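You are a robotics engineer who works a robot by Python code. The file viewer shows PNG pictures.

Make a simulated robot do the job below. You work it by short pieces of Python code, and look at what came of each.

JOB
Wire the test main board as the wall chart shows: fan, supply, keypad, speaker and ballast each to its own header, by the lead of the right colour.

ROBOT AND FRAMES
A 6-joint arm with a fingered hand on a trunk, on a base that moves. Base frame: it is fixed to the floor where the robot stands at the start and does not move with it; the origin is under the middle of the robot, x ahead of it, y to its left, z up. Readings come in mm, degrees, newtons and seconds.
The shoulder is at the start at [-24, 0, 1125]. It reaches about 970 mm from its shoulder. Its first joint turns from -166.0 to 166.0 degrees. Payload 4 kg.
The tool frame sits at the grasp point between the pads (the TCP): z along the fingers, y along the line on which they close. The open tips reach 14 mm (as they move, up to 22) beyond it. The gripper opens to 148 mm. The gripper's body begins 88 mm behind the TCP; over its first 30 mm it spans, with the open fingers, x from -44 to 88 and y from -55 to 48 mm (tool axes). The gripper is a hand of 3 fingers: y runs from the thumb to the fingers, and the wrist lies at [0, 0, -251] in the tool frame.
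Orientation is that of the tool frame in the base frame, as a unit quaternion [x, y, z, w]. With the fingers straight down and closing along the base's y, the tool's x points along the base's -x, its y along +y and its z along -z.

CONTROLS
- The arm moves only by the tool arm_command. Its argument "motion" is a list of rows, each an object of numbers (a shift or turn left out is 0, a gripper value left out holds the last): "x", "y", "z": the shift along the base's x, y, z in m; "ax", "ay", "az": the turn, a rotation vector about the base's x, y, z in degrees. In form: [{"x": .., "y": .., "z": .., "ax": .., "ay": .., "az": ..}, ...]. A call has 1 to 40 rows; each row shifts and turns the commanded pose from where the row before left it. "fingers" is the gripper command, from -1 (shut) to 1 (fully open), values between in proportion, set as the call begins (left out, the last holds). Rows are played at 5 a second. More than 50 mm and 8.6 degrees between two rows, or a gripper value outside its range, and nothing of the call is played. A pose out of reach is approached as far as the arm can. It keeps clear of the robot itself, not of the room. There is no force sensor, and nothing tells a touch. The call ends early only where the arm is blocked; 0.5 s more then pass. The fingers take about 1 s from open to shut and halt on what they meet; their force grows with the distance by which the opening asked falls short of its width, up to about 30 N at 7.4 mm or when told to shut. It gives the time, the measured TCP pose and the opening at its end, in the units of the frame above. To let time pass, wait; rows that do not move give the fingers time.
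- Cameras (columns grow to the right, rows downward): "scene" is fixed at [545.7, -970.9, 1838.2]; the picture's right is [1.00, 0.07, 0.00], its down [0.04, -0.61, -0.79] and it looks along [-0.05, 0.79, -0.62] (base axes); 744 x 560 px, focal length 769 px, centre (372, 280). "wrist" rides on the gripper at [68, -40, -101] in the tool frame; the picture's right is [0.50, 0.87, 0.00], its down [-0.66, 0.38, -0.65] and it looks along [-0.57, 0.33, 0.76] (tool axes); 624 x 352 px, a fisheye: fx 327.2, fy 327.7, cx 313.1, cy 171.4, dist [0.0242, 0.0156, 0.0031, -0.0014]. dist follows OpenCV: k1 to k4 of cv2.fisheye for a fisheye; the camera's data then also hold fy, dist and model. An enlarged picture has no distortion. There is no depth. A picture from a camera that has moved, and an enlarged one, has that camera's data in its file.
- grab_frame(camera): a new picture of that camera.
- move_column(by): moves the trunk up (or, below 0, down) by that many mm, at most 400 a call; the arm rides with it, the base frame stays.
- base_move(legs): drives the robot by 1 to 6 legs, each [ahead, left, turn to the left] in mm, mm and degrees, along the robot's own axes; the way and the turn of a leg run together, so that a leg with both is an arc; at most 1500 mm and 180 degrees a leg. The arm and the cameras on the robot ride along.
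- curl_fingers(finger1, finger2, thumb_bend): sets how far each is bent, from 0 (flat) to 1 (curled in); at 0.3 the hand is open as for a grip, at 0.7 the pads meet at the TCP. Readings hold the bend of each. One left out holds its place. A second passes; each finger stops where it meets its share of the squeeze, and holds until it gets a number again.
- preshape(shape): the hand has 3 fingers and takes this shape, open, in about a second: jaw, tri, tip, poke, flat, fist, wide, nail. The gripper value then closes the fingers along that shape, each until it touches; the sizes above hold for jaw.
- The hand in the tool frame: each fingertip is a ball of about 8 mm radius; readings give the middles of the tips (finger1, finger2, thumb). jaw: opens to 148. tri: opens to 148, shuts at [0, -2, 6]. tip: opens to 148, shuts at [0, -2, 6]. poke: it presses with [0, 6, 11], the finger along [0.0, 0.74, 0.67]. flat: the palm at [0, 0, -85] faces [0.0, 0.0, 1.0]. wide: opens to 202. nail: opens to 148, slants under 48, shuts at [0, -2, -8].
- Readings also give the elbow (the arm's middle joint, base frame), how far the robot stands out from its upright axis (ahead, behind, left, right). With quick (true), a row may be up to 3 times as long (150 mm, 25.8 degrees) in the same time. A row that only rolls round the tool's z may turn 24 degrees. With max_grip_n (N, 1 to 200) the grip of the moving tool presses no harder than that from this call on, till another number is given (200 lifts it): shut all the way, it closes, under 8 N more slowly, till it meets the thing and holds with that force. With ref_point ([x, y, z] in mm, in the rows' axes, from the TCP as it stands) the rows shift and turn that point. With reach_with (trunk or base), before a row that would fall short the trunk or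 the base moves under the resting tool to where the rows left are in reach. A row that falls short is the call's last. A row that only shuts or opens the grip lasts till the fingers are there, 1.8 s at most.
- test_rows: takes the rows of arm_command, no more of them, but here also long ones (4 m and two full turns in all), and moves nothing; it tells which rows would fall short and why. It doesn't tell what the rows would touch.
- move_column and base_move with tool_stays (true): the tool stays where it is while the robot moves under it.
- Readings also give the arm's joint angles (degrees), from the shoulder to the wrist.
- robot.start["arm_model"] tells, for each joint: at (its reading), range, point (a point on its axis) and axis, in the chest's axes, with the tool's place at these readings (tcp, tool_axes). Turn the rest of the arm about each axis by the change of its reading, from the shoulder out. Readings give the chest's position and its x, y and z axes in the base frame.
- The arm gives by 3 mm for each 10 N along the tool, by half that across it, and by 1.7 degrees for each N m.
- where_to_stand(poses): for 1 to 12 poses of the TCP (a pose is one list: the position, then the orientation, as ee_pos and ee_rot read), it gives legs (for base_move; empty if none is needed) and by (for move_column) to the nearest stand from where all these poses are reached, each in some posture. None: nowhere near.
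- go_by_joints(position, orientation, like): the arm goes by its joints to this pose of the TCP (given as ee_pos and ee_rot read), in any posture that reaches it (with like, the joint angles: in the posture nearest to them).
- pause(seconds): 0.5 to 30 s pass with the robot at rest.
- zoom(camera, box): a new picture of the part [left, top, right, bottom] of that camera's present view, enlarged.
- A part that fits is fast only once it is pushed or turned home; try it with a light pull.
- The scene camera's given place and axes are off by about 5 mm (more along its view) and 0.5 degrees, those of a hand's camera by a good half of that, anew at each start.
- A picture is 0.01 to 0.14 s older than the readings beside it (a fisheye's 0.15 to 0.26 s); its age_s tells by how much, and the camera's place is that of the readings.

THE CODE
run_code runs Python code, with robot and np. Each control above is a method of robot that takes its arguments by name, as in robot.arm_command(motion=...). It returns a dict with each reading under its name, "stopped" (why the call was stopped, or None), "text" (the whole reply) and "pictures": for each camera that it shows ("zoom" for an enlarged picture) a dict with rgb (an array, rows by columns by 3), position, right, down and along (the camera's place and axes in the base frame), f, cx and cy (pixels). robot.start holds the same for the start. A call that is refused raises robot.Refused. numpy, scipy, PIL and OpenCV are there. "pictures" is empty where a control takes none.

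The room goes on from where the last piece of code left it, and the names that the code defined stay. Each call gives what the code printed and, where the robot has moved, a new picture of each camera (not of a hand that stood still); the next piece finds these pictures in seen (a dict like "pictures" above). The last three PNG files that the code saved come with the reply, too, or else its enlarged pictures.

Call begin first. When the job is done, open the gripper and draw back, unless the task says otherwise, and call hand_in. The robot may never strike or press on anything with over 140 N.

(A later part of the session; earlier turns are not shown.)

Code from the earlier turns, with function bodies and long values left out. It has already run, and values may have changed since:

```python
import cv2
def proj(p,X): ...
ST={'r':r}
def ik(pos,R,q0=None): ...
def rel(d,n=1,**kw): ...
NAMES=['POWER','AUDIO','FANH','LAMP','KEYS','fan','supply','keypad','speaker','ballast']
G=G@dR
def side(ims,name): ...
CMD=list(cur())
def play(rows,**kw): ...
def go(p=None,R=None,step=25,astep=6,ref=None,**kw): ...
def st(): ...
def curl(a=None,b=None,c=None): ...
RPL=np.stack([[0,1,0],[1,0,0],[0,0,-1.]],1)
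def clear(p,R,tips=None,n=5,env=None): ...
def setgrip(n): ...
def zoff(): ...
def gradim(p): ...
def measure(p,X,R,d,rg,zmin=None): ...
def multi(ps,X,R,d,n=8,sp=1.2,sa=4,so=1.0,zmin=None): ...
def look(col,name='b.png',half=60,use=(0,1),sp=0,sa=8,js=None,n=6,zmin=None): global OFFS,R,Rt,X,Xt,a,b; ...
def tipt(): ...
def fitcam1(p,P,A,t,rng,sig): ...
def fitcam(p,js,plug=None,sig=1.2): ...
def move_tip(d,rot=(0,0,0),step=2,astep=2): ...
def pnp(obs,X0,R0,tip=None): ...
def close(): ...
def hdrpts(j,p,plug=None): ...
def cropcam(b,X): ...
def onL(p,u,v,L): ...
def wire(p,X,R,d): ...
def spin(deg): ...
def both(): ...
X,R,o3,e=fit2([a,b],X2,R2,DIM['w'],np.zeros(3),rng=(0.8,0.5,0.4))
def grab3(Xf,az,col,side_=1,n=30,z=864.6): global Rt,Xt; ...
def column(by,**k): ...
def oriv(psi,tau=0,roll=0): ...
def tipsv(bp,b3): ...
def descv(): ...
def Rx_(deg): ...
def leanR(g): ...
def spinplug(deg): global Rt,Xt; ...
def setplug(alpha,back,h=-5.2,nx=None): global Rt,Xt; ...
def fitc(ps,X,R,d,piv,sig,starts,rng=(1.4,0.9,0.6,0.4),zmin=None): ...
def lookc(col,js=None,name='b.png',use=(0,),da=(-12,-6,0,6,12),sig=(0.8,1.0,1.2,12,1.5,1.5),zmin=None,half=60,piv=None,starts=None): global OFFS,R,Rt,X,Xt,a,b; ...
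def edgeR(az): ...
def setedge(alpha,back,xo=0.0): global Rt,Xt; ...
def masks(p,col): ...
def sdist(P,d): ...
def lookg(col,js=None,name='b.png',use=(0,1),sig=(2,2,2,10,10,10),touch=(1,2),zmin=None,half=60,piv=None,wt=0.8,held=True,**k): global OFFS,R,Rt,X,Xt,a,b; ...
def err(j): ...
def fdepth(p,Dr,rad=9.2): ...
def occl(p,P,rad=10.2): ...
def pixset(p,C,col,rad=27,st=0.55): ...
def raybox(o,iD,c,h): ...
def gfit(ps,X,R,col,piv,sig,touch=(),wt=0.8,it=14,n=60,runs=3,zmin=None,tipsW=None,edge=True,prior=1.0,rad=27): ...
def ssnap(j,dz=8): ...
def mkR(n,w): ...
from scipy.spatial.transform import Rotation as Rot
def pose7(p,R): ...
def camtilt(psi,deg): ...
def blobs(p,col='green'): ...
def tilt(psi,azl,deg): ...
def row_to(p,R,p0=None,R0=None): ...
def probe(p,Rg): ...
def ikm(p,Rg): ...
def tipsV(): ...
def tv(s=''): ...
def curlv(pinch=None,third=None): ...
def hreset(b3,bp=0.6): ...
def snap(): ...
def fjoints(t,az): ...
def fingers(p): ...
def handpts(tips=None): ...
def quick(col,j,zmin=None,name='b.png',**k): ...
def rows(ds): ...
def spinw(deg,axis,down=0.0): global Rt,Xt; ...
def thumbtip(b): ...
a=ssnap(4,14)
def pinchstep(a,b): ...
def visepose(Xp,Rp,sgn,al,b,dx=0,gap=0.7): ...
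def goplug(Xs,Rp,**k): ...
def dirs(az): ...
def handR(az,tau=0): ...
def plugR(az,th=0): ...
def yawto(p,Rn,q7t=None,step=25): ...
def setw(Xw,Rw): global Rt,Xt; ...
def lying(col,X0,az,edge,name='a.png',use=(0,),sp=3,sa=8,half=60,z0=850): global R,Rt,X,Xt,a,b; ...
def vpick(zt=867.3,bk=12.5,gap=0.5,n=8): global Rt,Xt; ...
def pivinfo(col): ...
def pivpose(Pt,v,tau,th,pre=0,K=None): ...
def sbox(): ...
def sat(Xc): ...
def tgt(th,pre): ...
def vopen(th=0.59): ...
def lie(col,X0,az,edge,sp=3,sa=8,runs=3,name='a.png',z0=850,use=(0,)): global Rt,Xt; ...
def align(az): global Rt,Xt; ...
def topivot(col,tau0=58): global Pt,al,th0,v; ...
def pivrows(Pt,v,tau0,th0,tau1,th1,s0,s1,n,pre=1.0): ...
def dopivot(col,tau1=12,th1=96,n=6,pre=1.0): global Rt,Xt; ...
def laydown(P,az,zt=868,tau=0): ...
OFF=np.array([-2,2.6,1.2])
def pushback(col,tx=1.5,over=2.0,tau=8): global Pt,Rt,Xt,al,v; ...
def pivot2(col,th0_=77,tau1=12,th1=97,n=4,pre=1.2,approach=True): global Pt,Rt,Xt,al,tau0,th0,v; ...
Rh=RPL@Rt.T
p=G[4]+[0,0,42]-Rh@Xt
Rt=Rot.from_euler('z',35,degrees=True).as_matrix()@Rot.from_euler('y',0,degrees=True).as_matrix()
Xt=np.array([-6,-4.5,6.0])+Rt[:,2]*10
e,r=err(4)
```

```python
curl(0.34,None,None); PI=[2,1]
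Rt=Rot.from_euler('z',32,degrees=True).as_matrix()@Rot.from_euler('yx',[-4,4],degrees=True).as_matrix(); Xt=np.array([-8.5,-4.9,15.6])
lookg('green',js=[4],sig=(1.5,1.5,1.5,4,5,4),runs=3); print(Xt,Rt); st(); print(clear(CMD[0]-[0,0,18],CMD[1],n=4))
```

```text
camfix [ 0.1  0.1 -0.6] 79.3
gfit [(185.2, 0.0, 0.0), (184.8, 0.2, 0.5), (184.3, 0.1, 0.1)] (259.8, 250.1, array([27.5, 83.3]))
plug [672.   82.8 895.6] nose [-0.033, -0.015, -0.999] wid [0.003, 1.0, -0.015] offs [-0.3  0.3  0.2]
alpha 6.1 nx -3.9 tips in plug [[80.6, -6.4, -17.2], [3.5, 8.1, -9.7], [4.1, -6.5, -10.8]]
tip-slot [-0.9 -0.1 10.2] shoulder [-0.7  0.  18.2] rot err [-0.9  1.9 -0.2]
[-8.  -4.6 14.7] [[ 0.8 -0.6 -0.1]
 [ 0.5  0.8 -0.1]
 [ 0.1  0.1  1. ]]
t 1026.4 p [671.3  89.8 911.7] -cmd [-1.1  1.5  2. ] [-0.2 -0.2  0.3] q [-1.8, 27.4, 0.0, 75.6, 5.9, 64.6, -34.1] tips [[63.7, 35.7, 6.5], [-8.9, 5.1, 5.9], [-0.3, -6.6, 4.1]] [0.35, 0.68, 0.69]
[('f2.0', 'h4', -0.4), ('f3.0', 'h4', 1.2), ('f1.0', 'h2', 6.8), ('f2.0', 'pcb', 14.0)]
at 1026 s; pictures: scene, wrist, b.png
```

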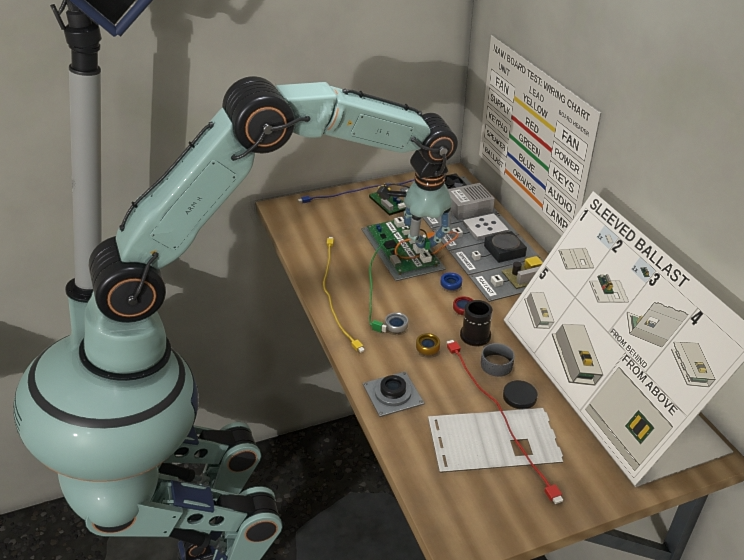

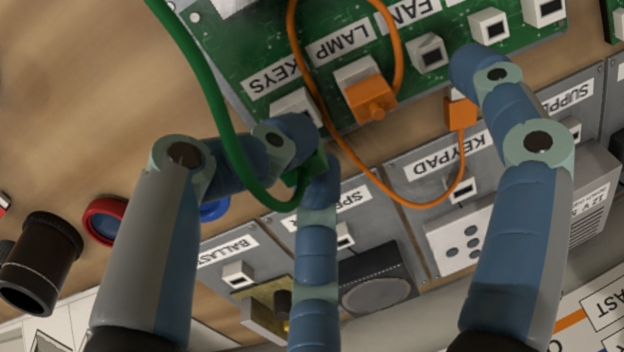

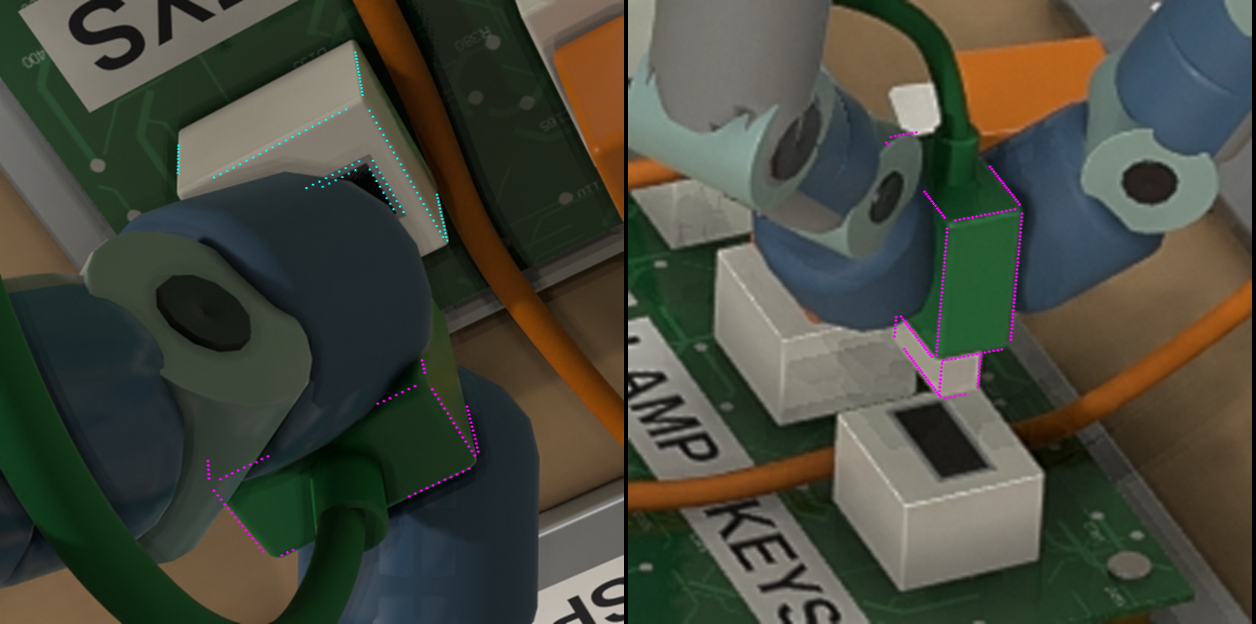

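```python
e,r=err(4); move_tip([-e[0],-e[1],2.5-e[2]],rot=-r*0.7,step=3,astep=3)
quick('green',4,runs=2)
e,r=err(4); move_tip([-e[0],-e[1],0.7-e[2]],step=3)
ims=[ssnap(4,12)]
for k in range(2):
    rel([0,0,-1.7]); st(); ims.append(ssnap(4,12))
side(ims,'a.png')
```

```text
camfix [1.2 0.7 0.2] 27.8
gfit [(179.0, 0.0, 0.0), (177.5, 0.3, 0.8)] (275.7, 259.9, array([21.8, 80. ]))
plug [672.4  83.5 887. ] nose [0.007, -0.009, -1.0] wid [-0.0, 1.0, -0.009] offs [-0.   0.3  0.3]
alpha 5.6 nx -4.6 tips in plug [[83.1, -5.4, -19.8], [4.0, 8.6, -10.5], [4.7, -5.9, -11.8]]
tip-slot [-0.1  0.6  1.6] shoulder [-0.2  0.7  9.6] rot err [-0.5 -0.4  0. ]
t 1028.7 p [670.5  90.2 901.6] -cmd [-2.5  2.8  2.4] [-0.1 -0.4  0.2] q [-1.5, 27.1, 0.0, 78.2, 6.9, 60.8, -35.2] tips [[65.4, 37.0, 5.7], [-9.7, 6.9, 6.7], [-0.3, -6.6, 4.1]] [0.34, 0.68, 0.69]
t 1029.6 p [671.1  90.8 899.9] -cmd [-1.9  3.4  2.4] [-0.1 -0.4  0.2] q [-1.5, 27.2, 0.0, 78.3, 6.9, 60.7, -35.2] tips [[65.4, 37.0, 5.7], [-10.4, 7.0, 7.4], [0.1, -6.0, 2.9]] [0.34, 0.67, 0.69]
at 1030 s; pictures: scene, wrist, b.png, a.png
```

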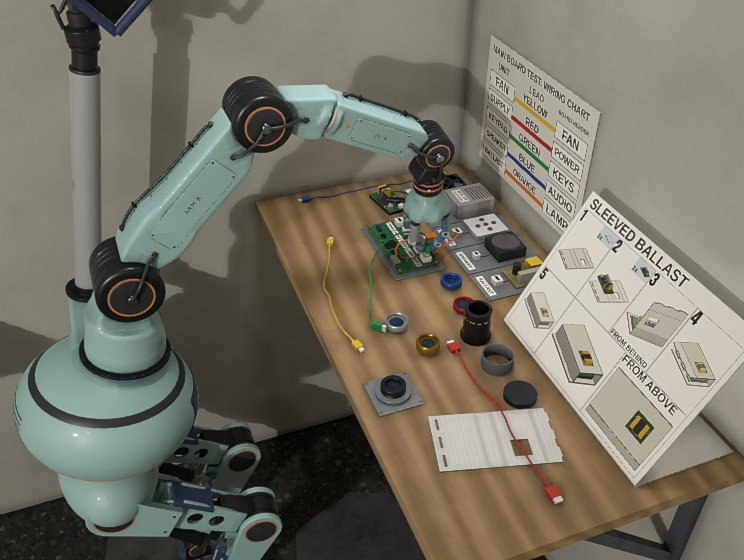

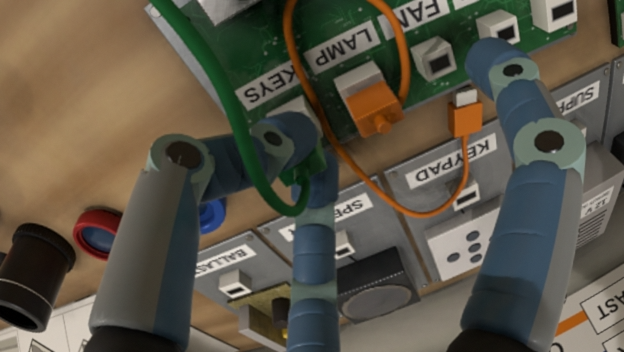

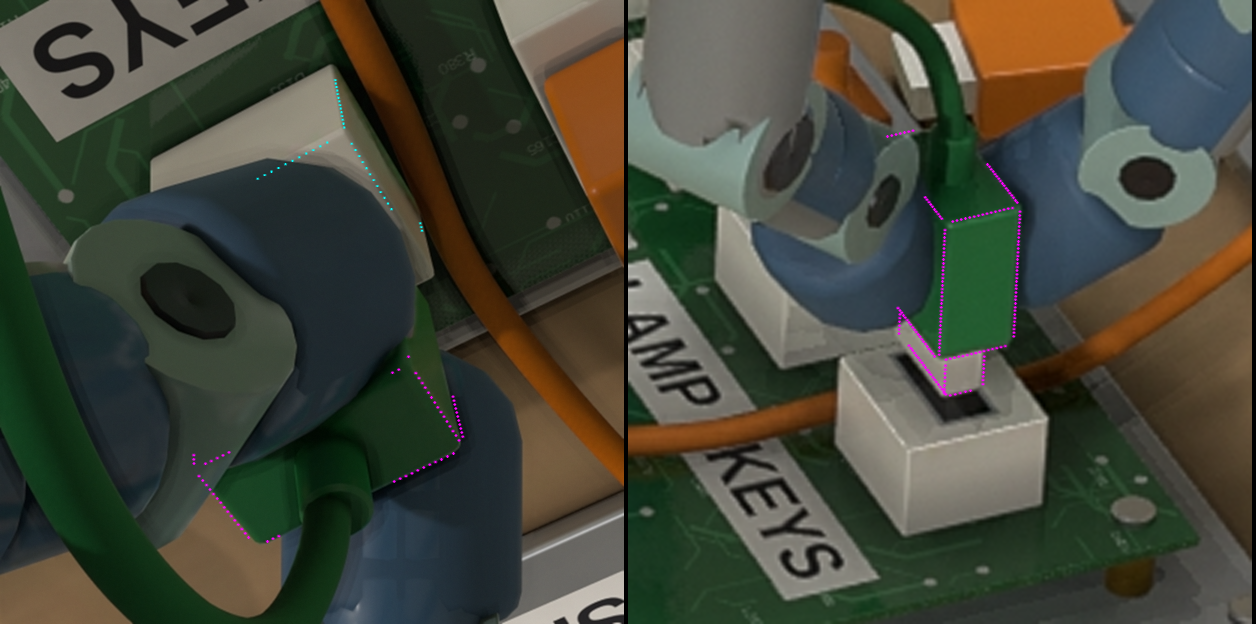

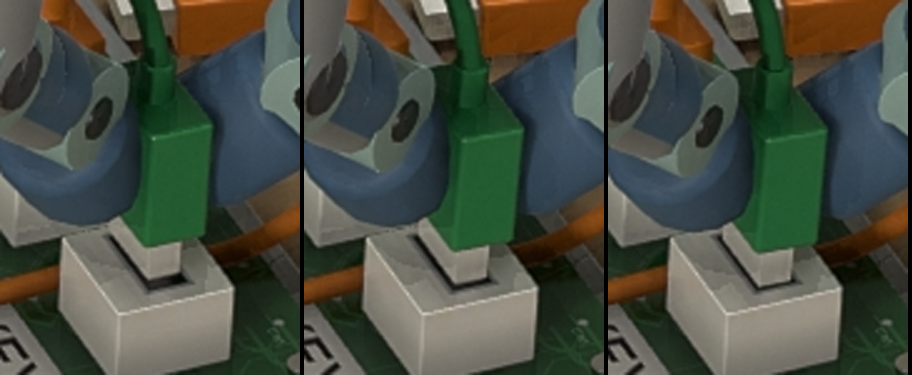

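```python
ims=[]
for k in range(4):
    rel([0,0,-2.5]); st(); ims.append(ssnap(4,12))
side(ims,'a.png')
```

```text
t 1030.1 p [670.6  89.7 898.5] -cmd [-2.4  2.3  3.5] [-0.1 -0.4  0.2] q [-1.5, 27.2, 0.0, 78.4, 6.9, 60.4, -35.3] tips [[65.4, 37.0, 5.7], [-9.1, 5.4, 7.0], [-0.1, -7.2, 4.2]] [0.34, 0.68, 0.69]
t 1030.5 p [670.6  91.9 897.5] -cmd [-2.4  4.6  5. ] [-0.2 -0.5  0.2] q [-1.6, 27.3, 0.0, 78.5, 6.9, 60.2, -35.3] tips [[65.4, 37.0, 5.7], [-9.1, 5.4, 7.0], [-0.1, -7.2, 4.2]] [0.34, 0.68, 0.69]
t 1031.1 p [671.4  88.9 892.7] -cmd [-1.6  1.5  2.7] [-0.2 -0.3  0.1] q [-1.5, 27.6, 0.0, 78.7, 7.0, 59.9, -35.4] tips [[65.4, 37.0, 5.7], [-9.1, 6.8, 6.1], [0.0, -5.8, 3.1]] [0.34, 0.68, 0.69]
t 1031.9 p [671.4  88.7 892.2] -cmd [-1.6  1.3  4.7] [-0.2 -0.3  0.2] q [-1.5, 27.6, 0.0, 78.9, 7.0, 59.5, -35.4] tips [[65.4, 37.0, 5.7], [-8.3, 5.3, 5.3], [0.0, -5.8, 3.1]] [0.34, 0.68, 0.69]
at 1032 s; pictures: scene, wrist, a.png
```

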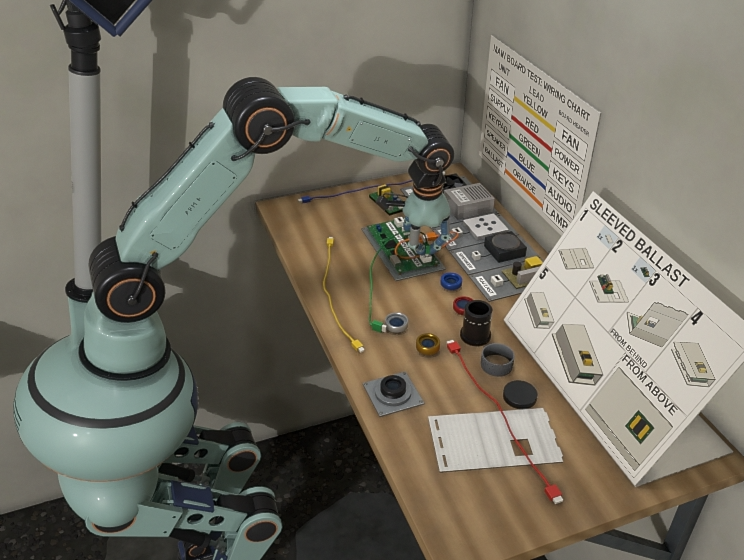

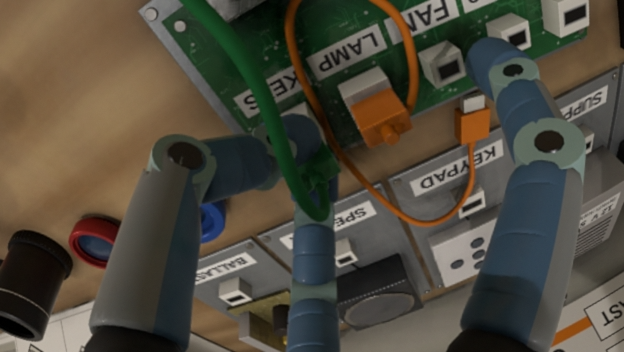

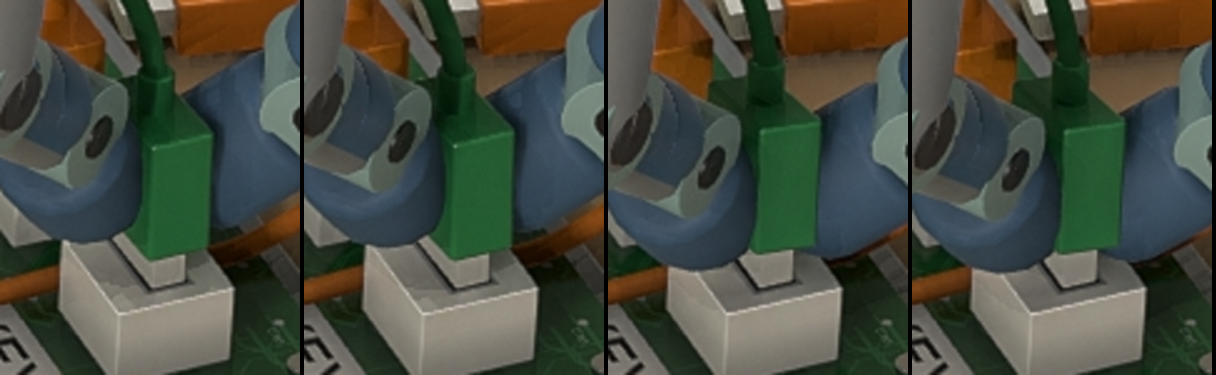

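```python
rel([0,0,45],5); setgrip(5)
P0=tipsV()[PI].mean(0)
Rh=Rot.from_rotvec([0,0,np.radians(30)]).as_matrix()@RPL
go([590,110,935],Rh,ref=P0,step=12,astep=4)
go([535,215,900],Rh,ref=P0,step=12,astep=4)
ims=[sat([535,215,890])]
go([535,215,866],Rh,ref=P0,step=6); ims.append(sat([535,215,865]))
rel([0,-8,-3],3); ims.append(sat([535,210,865])); side(ims,'a.png'); st()
```

```text
t 1041.3 p [529.5 213.  871. ] -cmd [-2.3  2.5  3.3] [ 0.1 -0.2  0.6] q [-21.1, 15.6, 0.0, 105.0, -5.3, 48.7, -6.6] tips [[65.4, 37.0, 5.7], [-12.2, 5.1, 7.3], [0.6, -4.6, 2.9]] [0.34, 0.67, 0.69]
at 1041 s; pictures: scene, wrist, a.png
```

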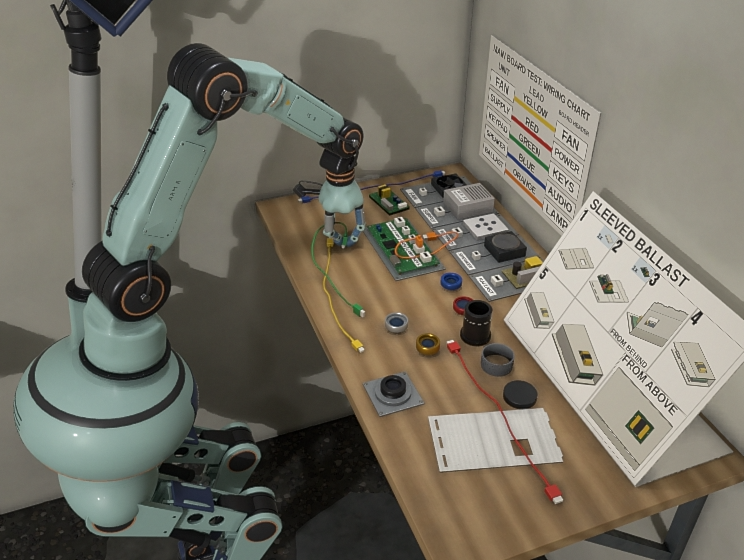

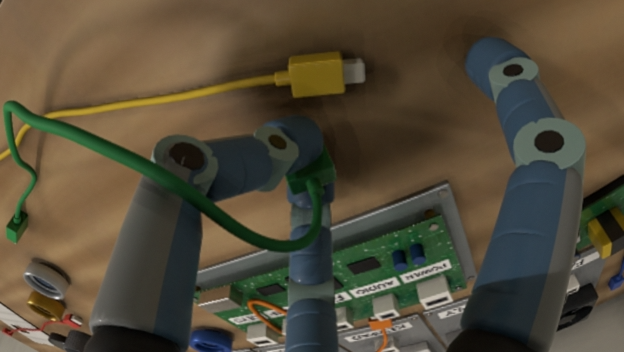

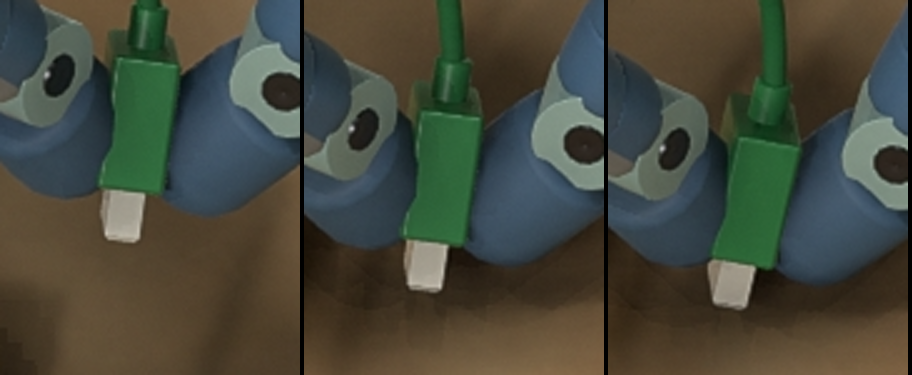

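```python
rel([0,0,25],3)
P0=tipsV()[PI].mean(0)
for k in range(2):
    go([540,200,895],Rot.from_rotvec([0,0,np.radians(78)]).as_matrix()@CMD[1],ref=P0,astep=7)
st(); ims=[sat([540,200,890])]
go([540,200,866],None,ref=P0,step=6); ims.append(sat([540,200,865]))
rel([-3,-8,-4],3); ims.append(sat([538,195,865])); side(ims,'a.png'); st()
```

```text
t 1047.9 p [540.3 197.6 900.5] -cmd [-1.5  2.2  0.4] [0.1 0.1 0.3] q [-19.1, 13.8, 0.0, 101.8, -4.4, 53.7, -165.2] tips [[65.4, 37.0, 5.7], [-10.3, 7.3, 7.3], [0.6, -4.6, 2.9]] [0.34, 0.67, 0.69]
t 1050.3 p [536.5 189.7 869.2] -cmd [-2.3  2.4  2.1] [ 0.2 -0.   0.2] q [-18.0, 15.6, 0.0, 104.9, -4.4, 48.7, -165.9] tips [[65.4, 37.0, 5.7], [-10.3, 7.3, 7.3], [0.6, -4.6, 2.9]] [0.34, 0.67, 0.69]
at 1051 s; pictures: scene, wrist, a.png
```

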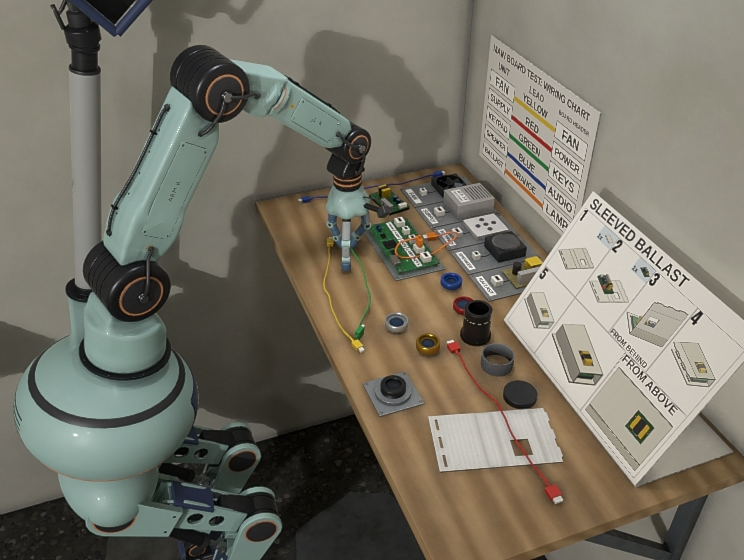

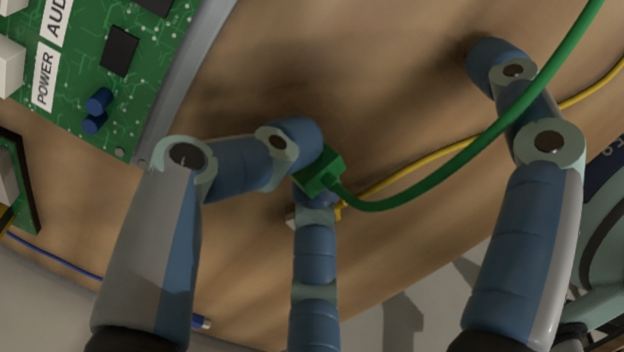

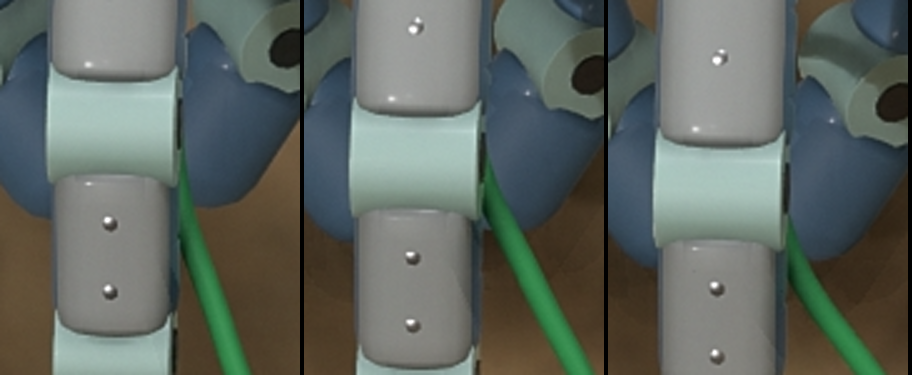

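```python
curl(None,0.65,0.66); play([{}]*3); a1=snap(); curl(None,0.62,0.6); rel([0,0,30],4); PI=[0,1]
vopen(0.59)
side([a1,snap(),sat([538,190,860])],'a.png')
```

```text
[0.69, 0.69, 0.59] [[9.3, 5.6, 6.2], [-9.0, 5.5, 6.2], [0.3, -27.4, 5.2]]
at 1058 s; pictures: scene, wrist, a.png
```

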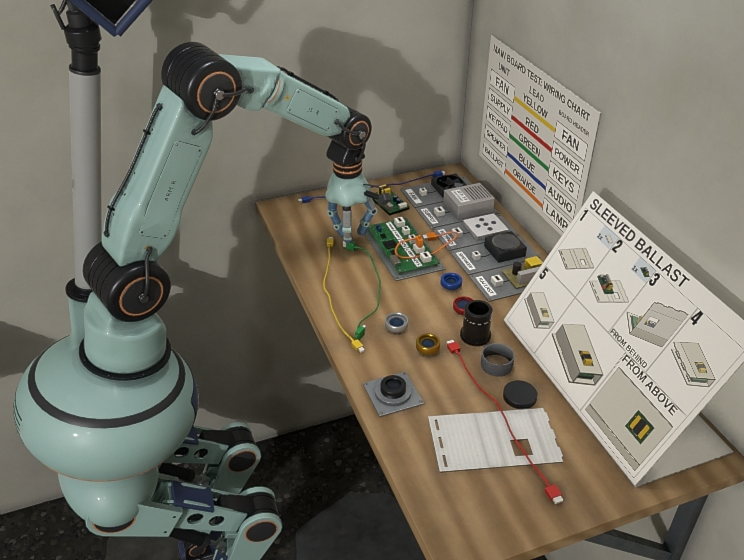

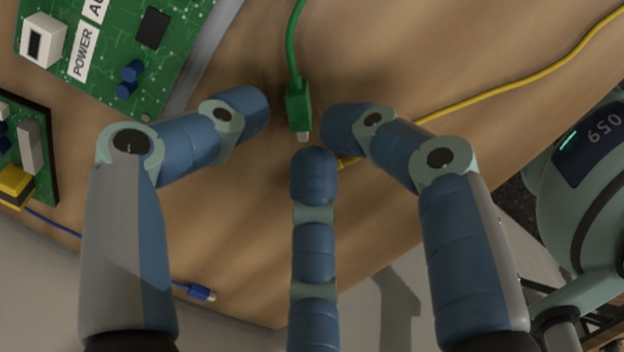

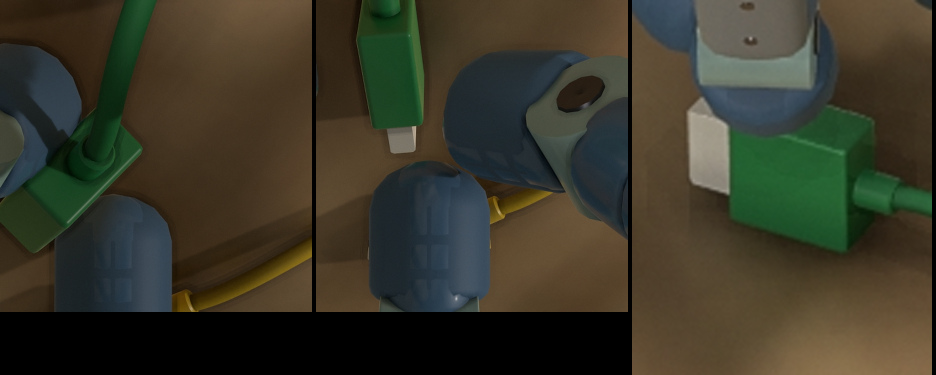

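```python
XG,azg=lie('green',[540,197],125,True,sp=5,sa=10,name='b.png')
def dragedge(Xs,az,azh,to,azto):
    C=Xs-10*dirs(az)[0]; Rg=handR(azh); a_,l_=dirs(azh); p=C+l_*12.5-OFF; p[2]=867.5
    curl(None,None,0.57); go(p+[0,0,18],Rg,step=6,astep=5); go(p,Rg,step=5)
    setgrip(6); curl(None,None,0.62); go(CMD[0]-l_*3,None); curl(None,None,0.75); print(ST['r']['fingertips'],ST['r']['bend'])
    rel([0,0,4]); go([to[0],to[1],871.5],handR(azto),step=8,astep=4); rel([0,0,-3.5]); curl(None,None,0.58); go(CMD[0]+dirs(azto)[1]*3,None); rel([0,0,14],2)
OFF=np.array([-2,2.2,0.6])
dragedge(XG,azg,95,[548,238],85)
XG,azg=lie('green',[555,250],90,True,sp=5,sa=12)
```

```text
gfit [(206.9, 0.0, 0.0), (206.9, 0.0, 0.1), (206.0, 0.0, 0.1)] (301.4, 299.6, array([117.2]))
plug [536.8 202.5 859.6] nose [-0.67, 0.742, 0.016] wid [-0.007, 0.016, -1.0] offs [0. 0. 0.]
alpha -91.4 nx -54.1 tips in plug [[-32.8, 18.1, -12.7], [-32.5, 7.2, 2.0], [-33.8, -14.0, -24.8]]
az 132.1 in tool [-12.1  -1.4  38.7] tool-cmd [-2.2  3.   1.2]
[[8.9, 5.6, 5.5], [-7.9, 4.3, 5.3], [0.2, -15.9, 6.5]] [0.68, 0.7, 0.67]
gfit [(188.0, 0.0, 0.0), (187.5, 0.0, 0.1), (187.5, 0.1, 0.2)] (290.2, 287.1, array([102.2]))
plug [554.4 235.3 859.9] nose [-0.505, 0.862, -0.042] wid [0.022, -0.037, -0.999] offs [0. 0. 0.]
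alpha -85.4 nx -54.8 tips in plug [[-18.1, 14.9, 7.4], [-19.3, 5.6, 18.6], [-16.8, -19.5, -8.7]]
az 120.3 in tool [  5.1 -11.6  22.9] tool-cmd [-1.7  3.   0.8]
at 1071 s; pictures: scene, wrist, b.png, a.png
```

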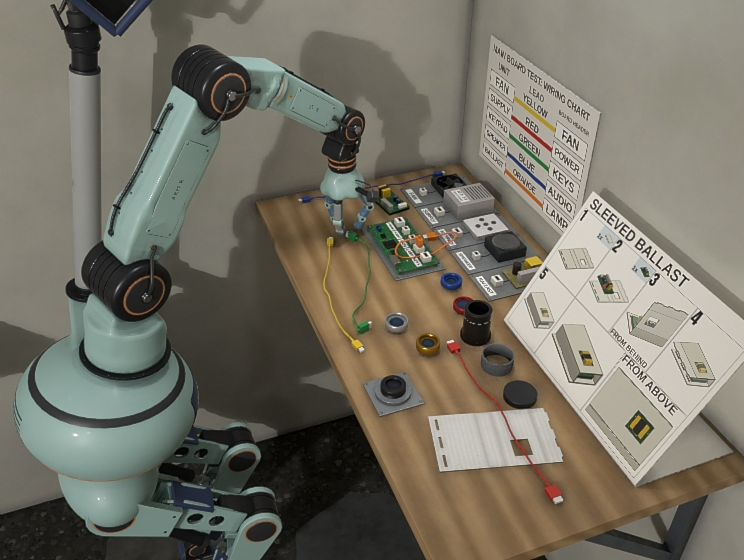

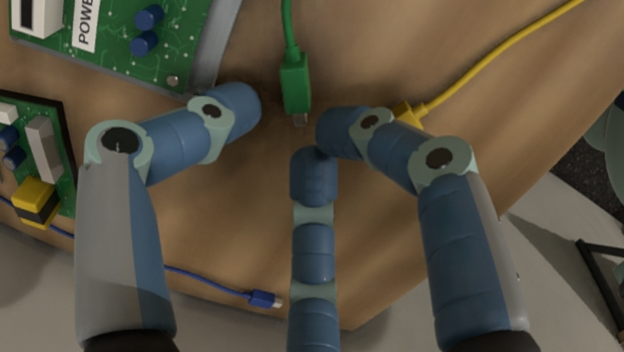

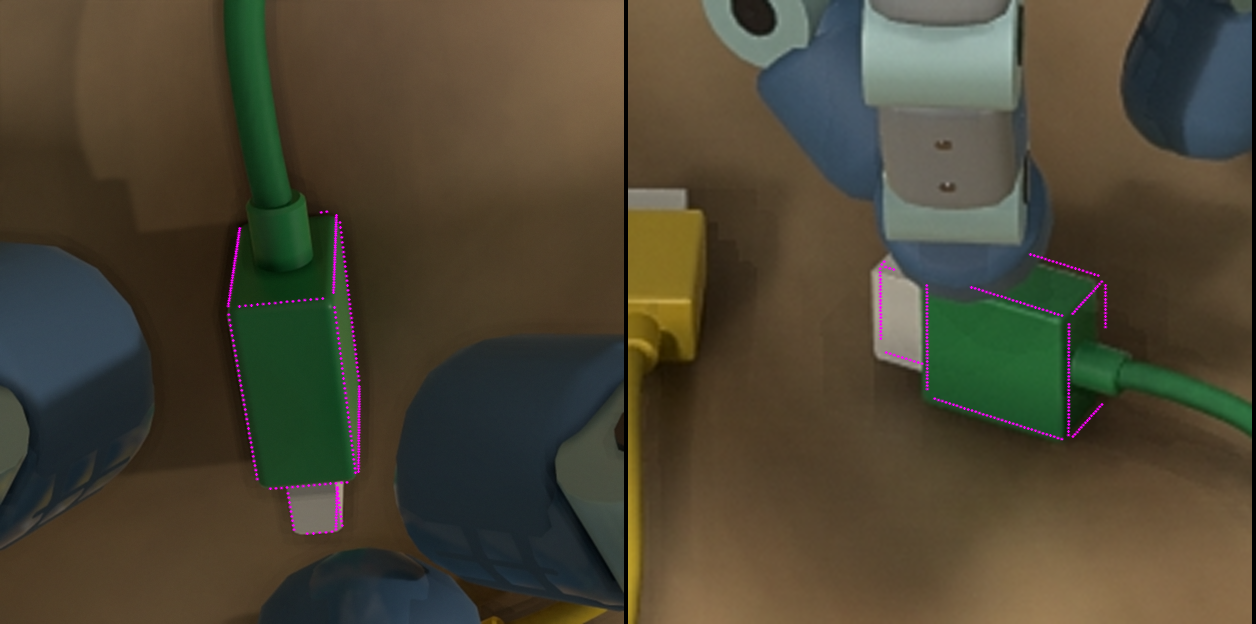

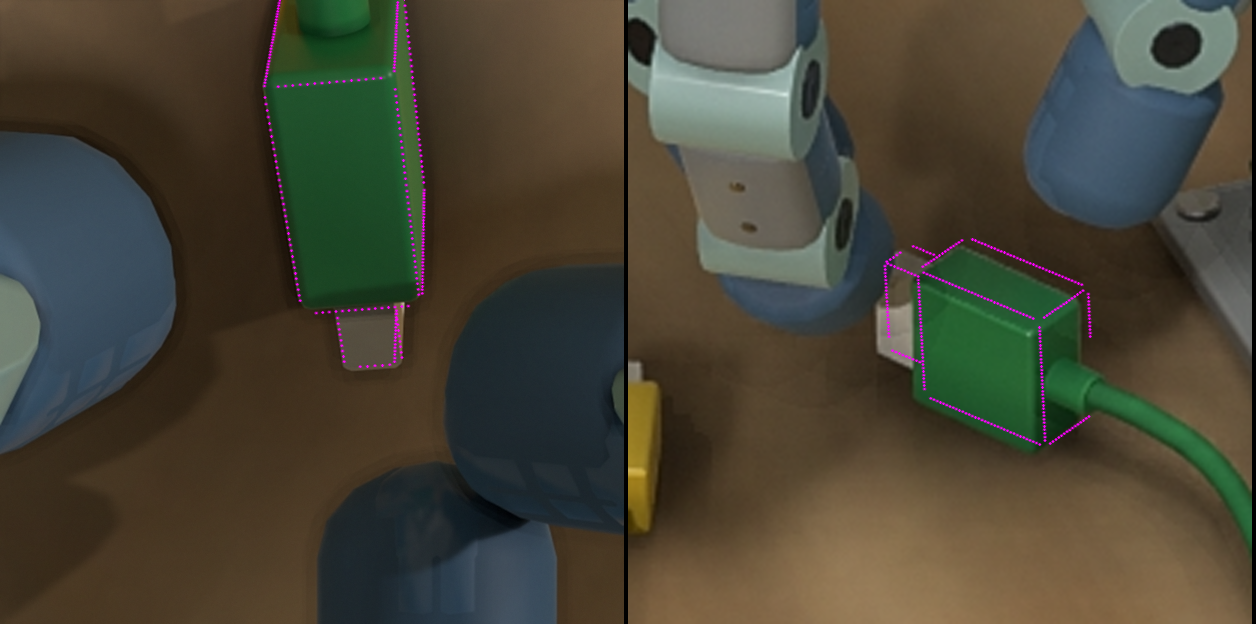

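```python
for az,tau in ((104,0),(108,6),(112,10),(116,14)):
    print(az,tau,ik(np.array([550,222,868.]),handR(az,tau))[0].round())
for j in range(10):
    o=[]
    for tau in (40,30):
        Rh=handR(90,tau); p=G[j]+[0,0,12]-Rh@[0,-6,6.5]; q,ok=ik(p,Rh,[-20,40,0,70,-40,80,-140]); o.append((q.round().tolist(),bool(ok)))
    print(j,NAMES[j],o)
```

```text
104 0 [ -21.   19.    0.  100.   -5.   51. -170.]
108 6 [ -24.   19.    0.  100.  -14.   52. -166.]
112 10 [ -26.   19.    0.  100.  -19.   52. -164.]
116 14 [ -28.   20.    0.  101.  -25.   52. -163.]
0 POWER [([-31.0, 51.0, 0.0, 47.0, -39.0, 96.0, -144.0], True), ([-29.0, 45.0, 0.0, 54.0, -31.0, 88.0, -146.0], True)]
1 AUDIO [([-29.0, 46.0, 0.0, 55.0, -40.0, 91.0, -144.0], True), ([-26.0, 41.0, 0.0, 60.0, -32.0, 84.0, -146.0], True)]
2 FANH [([-26.0, 43.0, 0.0, 61.0, -40.0, 87.0, -144.0], True), ([-23.0, 38.0, 0.0, 65.0, -32.0, 80.0, -148.0], True)]
3 LAMP [([-23.0, 40.0, 0.0, 66.0, -41.0, 84.0, -145.0], True), ([-20.0, 36.0, 0.0, 69.0, -33.0, 77.0, -150.0], True)]
4 KEYS [([-19.0, 38.0, 0.0, 70.0, -42.0, 80.0, -146.0], True), ([-16.0, 34.0, 0.0, 72.0, -33.0, 74.0, -152.0], True)]
5 fan [([-35.0, 69.0, 0.0, 12.0, -42.0, 99.0, -153.0], False), ([-33.0, 67.0, 0.0, 12.0, -33.0, 96.0, -153.0], False)]
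6 supply [([-29.0, 68.0, 0.0, 12.0, -42.0, 100.0, -158.0], False), ([-27.0, 66.0, 0.0, 12.0, -33.0, 98.0, -158.0], False)]
7 keypad [([-22.0, 68.0, 0.0, 12.0, -42.0, 100.0, -163.0], False), ([-20.0, 66.0, 0.0, 12.0, -33.0, 98.0, -164.0], False)]
8 speaker [([-15.0, 67.0, 0.0, 12.0, -42.0, 98.0, -169.0], False), ([-12.0, 65.0, 0.0, 12.0, -32.0, 97.0, -171.0], True)]
9 ballast [([-7.0, 58.0, 0.0, 32.0, -41.0, 87.0, -168.0], True), ([-4.0, 55.0, 0.0, 32.0, -31.0, 85.0, -173.0], False)]
at 1071 s; pictures: none, as the robot has not moved
```

```python
def hover(col,Xs,az,azh=None,tau=0,h=882,edge=True,lat=11):
    azh=az if azh is None else azh; a_,l_=dirs(azh); Rg=handR(azh,tau)
    C=np.r_[(Xs-10*dirs(az)[0])[:2],h-6]-OFF; p=C-Rg@[0,-lat,6]
    if np.linalg.norm((p-CMD[0])[:2])>25: yawto(p+[0,0,30],Rg,step=15)
    go(p,Rg,step=6,astep=5)
def vpick(col,zt=861.0,bk=11.5,gap=0.5,n=8):
    """zt: height of the fingertips' middle"""
    global Xt,Rt
    Rh=CMD[1]; Xw=CMD[0]+Rh@Xt; Rw=Rh@Rt; C=Xw-bk*Rw[:,2]; C[2]=zt-OFF[2]; l=Rh[:,1]; p=C-Rh@[0,-8-gap,6]
    go(p+l*2.5+[0,0,3],None,step=5); go(p,None,step=2)
    setgrip(n); curl(None,None,0.75); print(ST['r']['fingertips'],ST['r']['bend'])
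    Rp=plugR(np.degrees(np.arctan2(-Rh[1,0],-Rh[0,0]))); Rt=Rh.T@Rp; Xt=np.array([0,-7.3,6])+Rt@[zt-X[2],0,bk]
    rel([0,0,20],3); lookg(col,sig=(1.5,1.2,2,4,4,4),runs=3); print(pivinfo(col))
hover_ = globals().get('hover')
```

```text
at 1071 s; pictures: none, as the robot has not moved
```

```python
hoverp=hover
import dis,io
s=io.StringIO(); dis.dis(lookg,file=s); L=s.getvalue().split('\n'); i=[k for k,l in enumerate(L) if 'hover' in l][0]; print('\n'.join(l[:100] for l in L[i-8:i+14]))
import gc
old=[o for o in gc.get_objects() if callable(o) and getattr(o,'__name__','')=='hover' and o is not hoverp]; print(old)
```

```text
LOAD_FAST               15 (d)
                CALL                     4
                STORE_FAST              21 (ia)

  13            LOAD_FAST                1 (js)
                TO_BOOL
                POP_JUMP_IF_FALSE      113 (to L15)

  14            LOAD_GLOBAL             57 (hover + NULL)
                LOAD_GLOBAL             18 (a)
                LOAD_FAST                1 (js)
                LOAD_GLOBAL              6 (X)
                LOAD_GLOBAL             10 (R)
                LOAD_FAST               15 (d)
                BUILD_TUPLE              3
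                LOAD_FAST               21 (ia)
                CALL                     4
                STORE_FAST              21 (ia)
                LOAD_GLOBAL              6 (X)
                LOAD_CONST              25 (8)
                LOAD_GLOBAL             10 (R)
                LOAD_CONST               0 (None)
[]
at 1071 s; pictures: none, as the robot has not moved
```

```python
def hover(p,js,plug,im):
    for j in js:
        P,_=hdrpts(j,p,plug)
        if len(P):
            for u,v_ in proj(p,P): cv2.circle(im,(int(round(u*4)),int(round(v_*4))),3,(0,255,255),-1,cv2.LINE_AA,2)
    return im
curl(None,None,0.59)
hoverp('green',XG,azg,111,7)
XG,azg=lie('green',XG,azg,True,sp=2,sa=4,runs=2)
vpick('green',zt=861.6,bk=11.5)
```

```text
gfit [(182.0, 0.0, 0.0), (181.7, 0.0, 0.1)] (271.1, 266.9, array([102.1]))
plug [554.4 235.3 859.4] nose [-0.531, 0.847, -0.023] wid [0.005, -0.024, -1.0] offs [0. 0. 0.]
alpha -117.2 nx -78.2 tips in plug [[-17.7, 17.1, -13.9], [-16.9, 13.3, 0.2], [-16.6, -16.9, -13.2]]
az 122.1 in tool [-11.5  -8.9  21.2] tool-cmd [-1.5  2.6  0.4]
[[8.8, 5.3, 6.3], [-7.5, 4.8, 5.6], [0.5, -18.3, 6.8]] [0.69, 0.69, 0.66]
gfit [(73.5, 0.0, 0.0), (67.2, 1.2, 5.6), (66.3, 1.2, 4.1)] (76.2, 64.4, array([41., 16.]))
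plug [549.1 237.8 871. ] nose [-0.338, 0.941, 0.009] wid [-0.178, -0.055, -0.982] offs [ 0.  -0.2 -0.3]
alpha 167.6 nx -82.5 tips in plug [[-7.3, 10.5, -24.7], [-6.0, 10.3, -7.9], [-9.3, -12.6, -15.9]]
(array([ 0.5, -4.9,  5.4]), array([ 2.8,  0. , 23.9]), np.float64(97.29955118406629))
at 1078 s; pictures: scene, wrist, a.png, b.png
```

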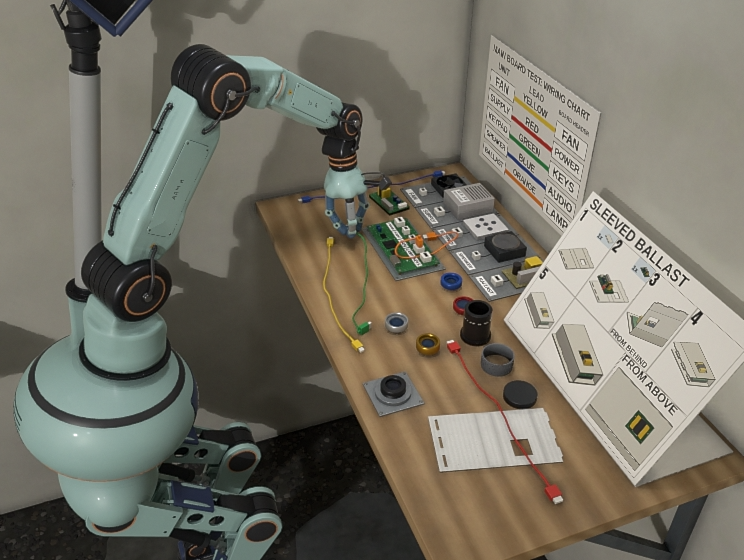

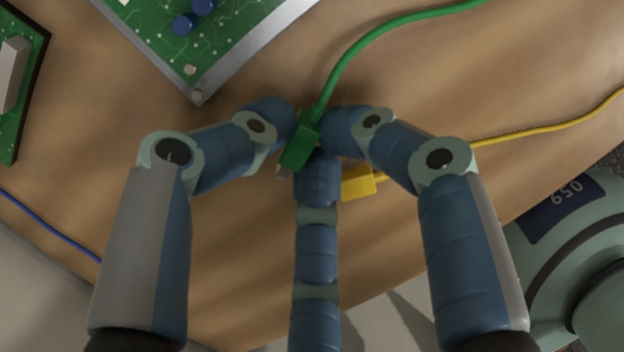

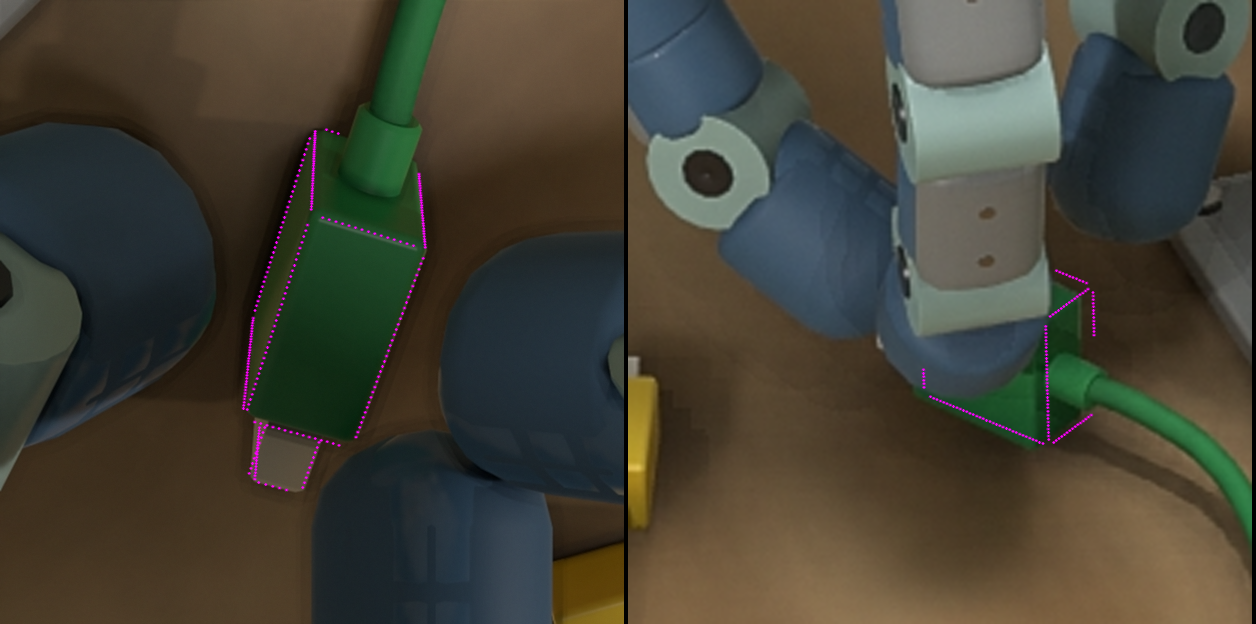

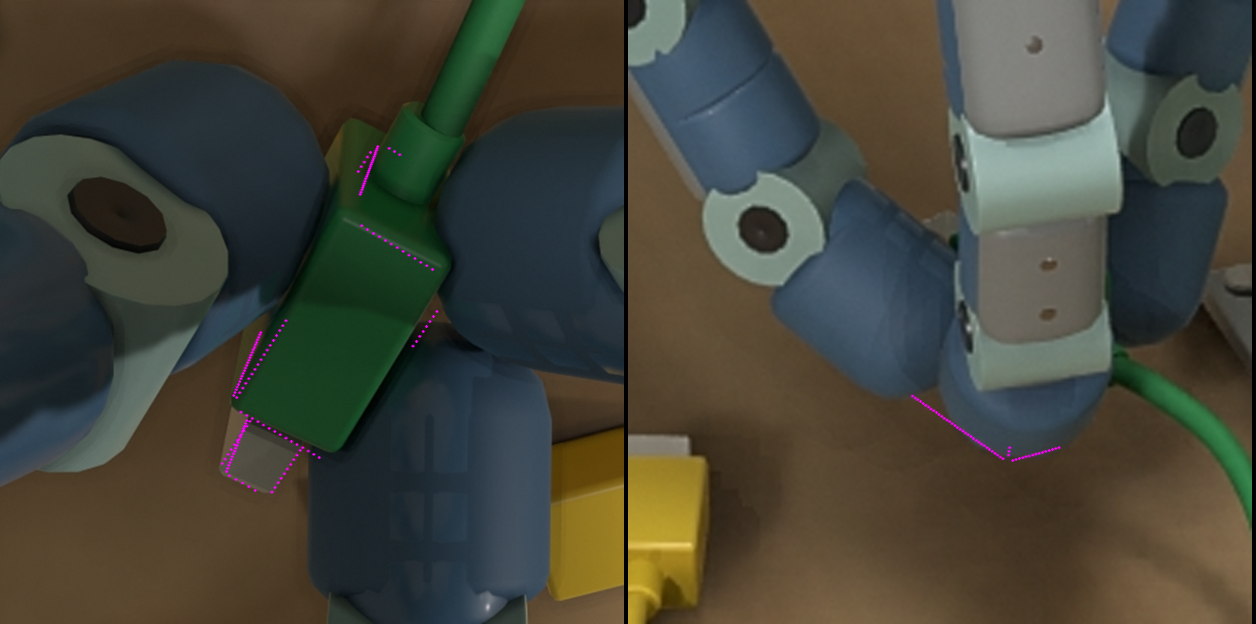

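```python
Rt=handR(90,7).T@plugR(90,0); Xt=np.array([0,-7.8,6])+Rt@[2.2,0,12]
lookg('green',sig=(1,1,1.5,3,3,3),runs=3,use=(0,),name='a.png'); print(pivinfo('green'))
KF=np.array([605.8,80,870.2]); OFF=np.array([-2,2.6,1.0]); tau0=69
p1,R1=topivot('green',tau0)
rel([0,0,35],3)
go(p1+[-10,0,35],R1,step=12,astep=5)
go(p1+[-3,0,8],R1,step=6)
lookg('green',sig=(1.5,1,1.5,3,3,3),runs=3); print('corner',X+R@[-6.5,0,8],pivinfo('green'),'tool-cmd',a['tool'][0]-CMD[0])
```

```text
gfit [(141.0, 0.0, 0.0), (140.0, 0.3, 0.2), (138.1, 0.7, 2.6)] (267.1, 253.8, array([65.5]))
plug [552.3 235.8 875.4] nose [-0.408, 0.912, -0.034] wid [-0.07, -0.069, -0.995] offs [0. 0. 0.]
alpha -150.2 nx -84.4 tips in plug [[-2.5, 13.2, -21.1], [-2.0, 12.0, -4.3], [-2.7, -10.5, -13.9]]
(array([ 1.1, -6.8,  6.9]), array([-3.8,  0. , 21.9]), np.float64(94.83179838703988))
[[-26.0, 42.0, 0.0, 84.0, -61.0, 94.0, -127.0]] [('f2.0', 'usb', 2.6), ('f2.1', 'usb', 3.6), ('f2.2', 'table', 4.2)]
[[-10.0, 20.0, 0.0, 92.0, -16.0, 59.0, -162.0]] [('f3.0', 'usb', 7.6), ('f2.0', 'usb', 7.8), ('f1.0', 'usb', 13.0)]
gfit [(280.4, 0.0, 0.0), (280.1, 0.1, 0.2), (279.3, 0.0, 0.1)] (507.8, 499.4, array([68.5, 62.2]))
plug [601.6  63.9 883.9] nose [-0.058, 0.456, -0.888] wid [-0.102, -0.887, -0.45] offs [-0.7  0.1 -0.2]
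alpha -155.8 nx -83.2 tips in plug [[-3.5, 13.1, -21.3], [-2.4, 12.1, -4.2], [-3.7, -10.7, -14.2]]
corner [601.8  73.3 879.7] (array([ 1.1, -6.7,  6.8]), array([-2.8,  0. , 22.2]), np.float64(96.2386643951284)) tool-cmd [-1.8  2.3  2.8]
at 1083 s; pictures: scene, wrist, a.png, b.png
```

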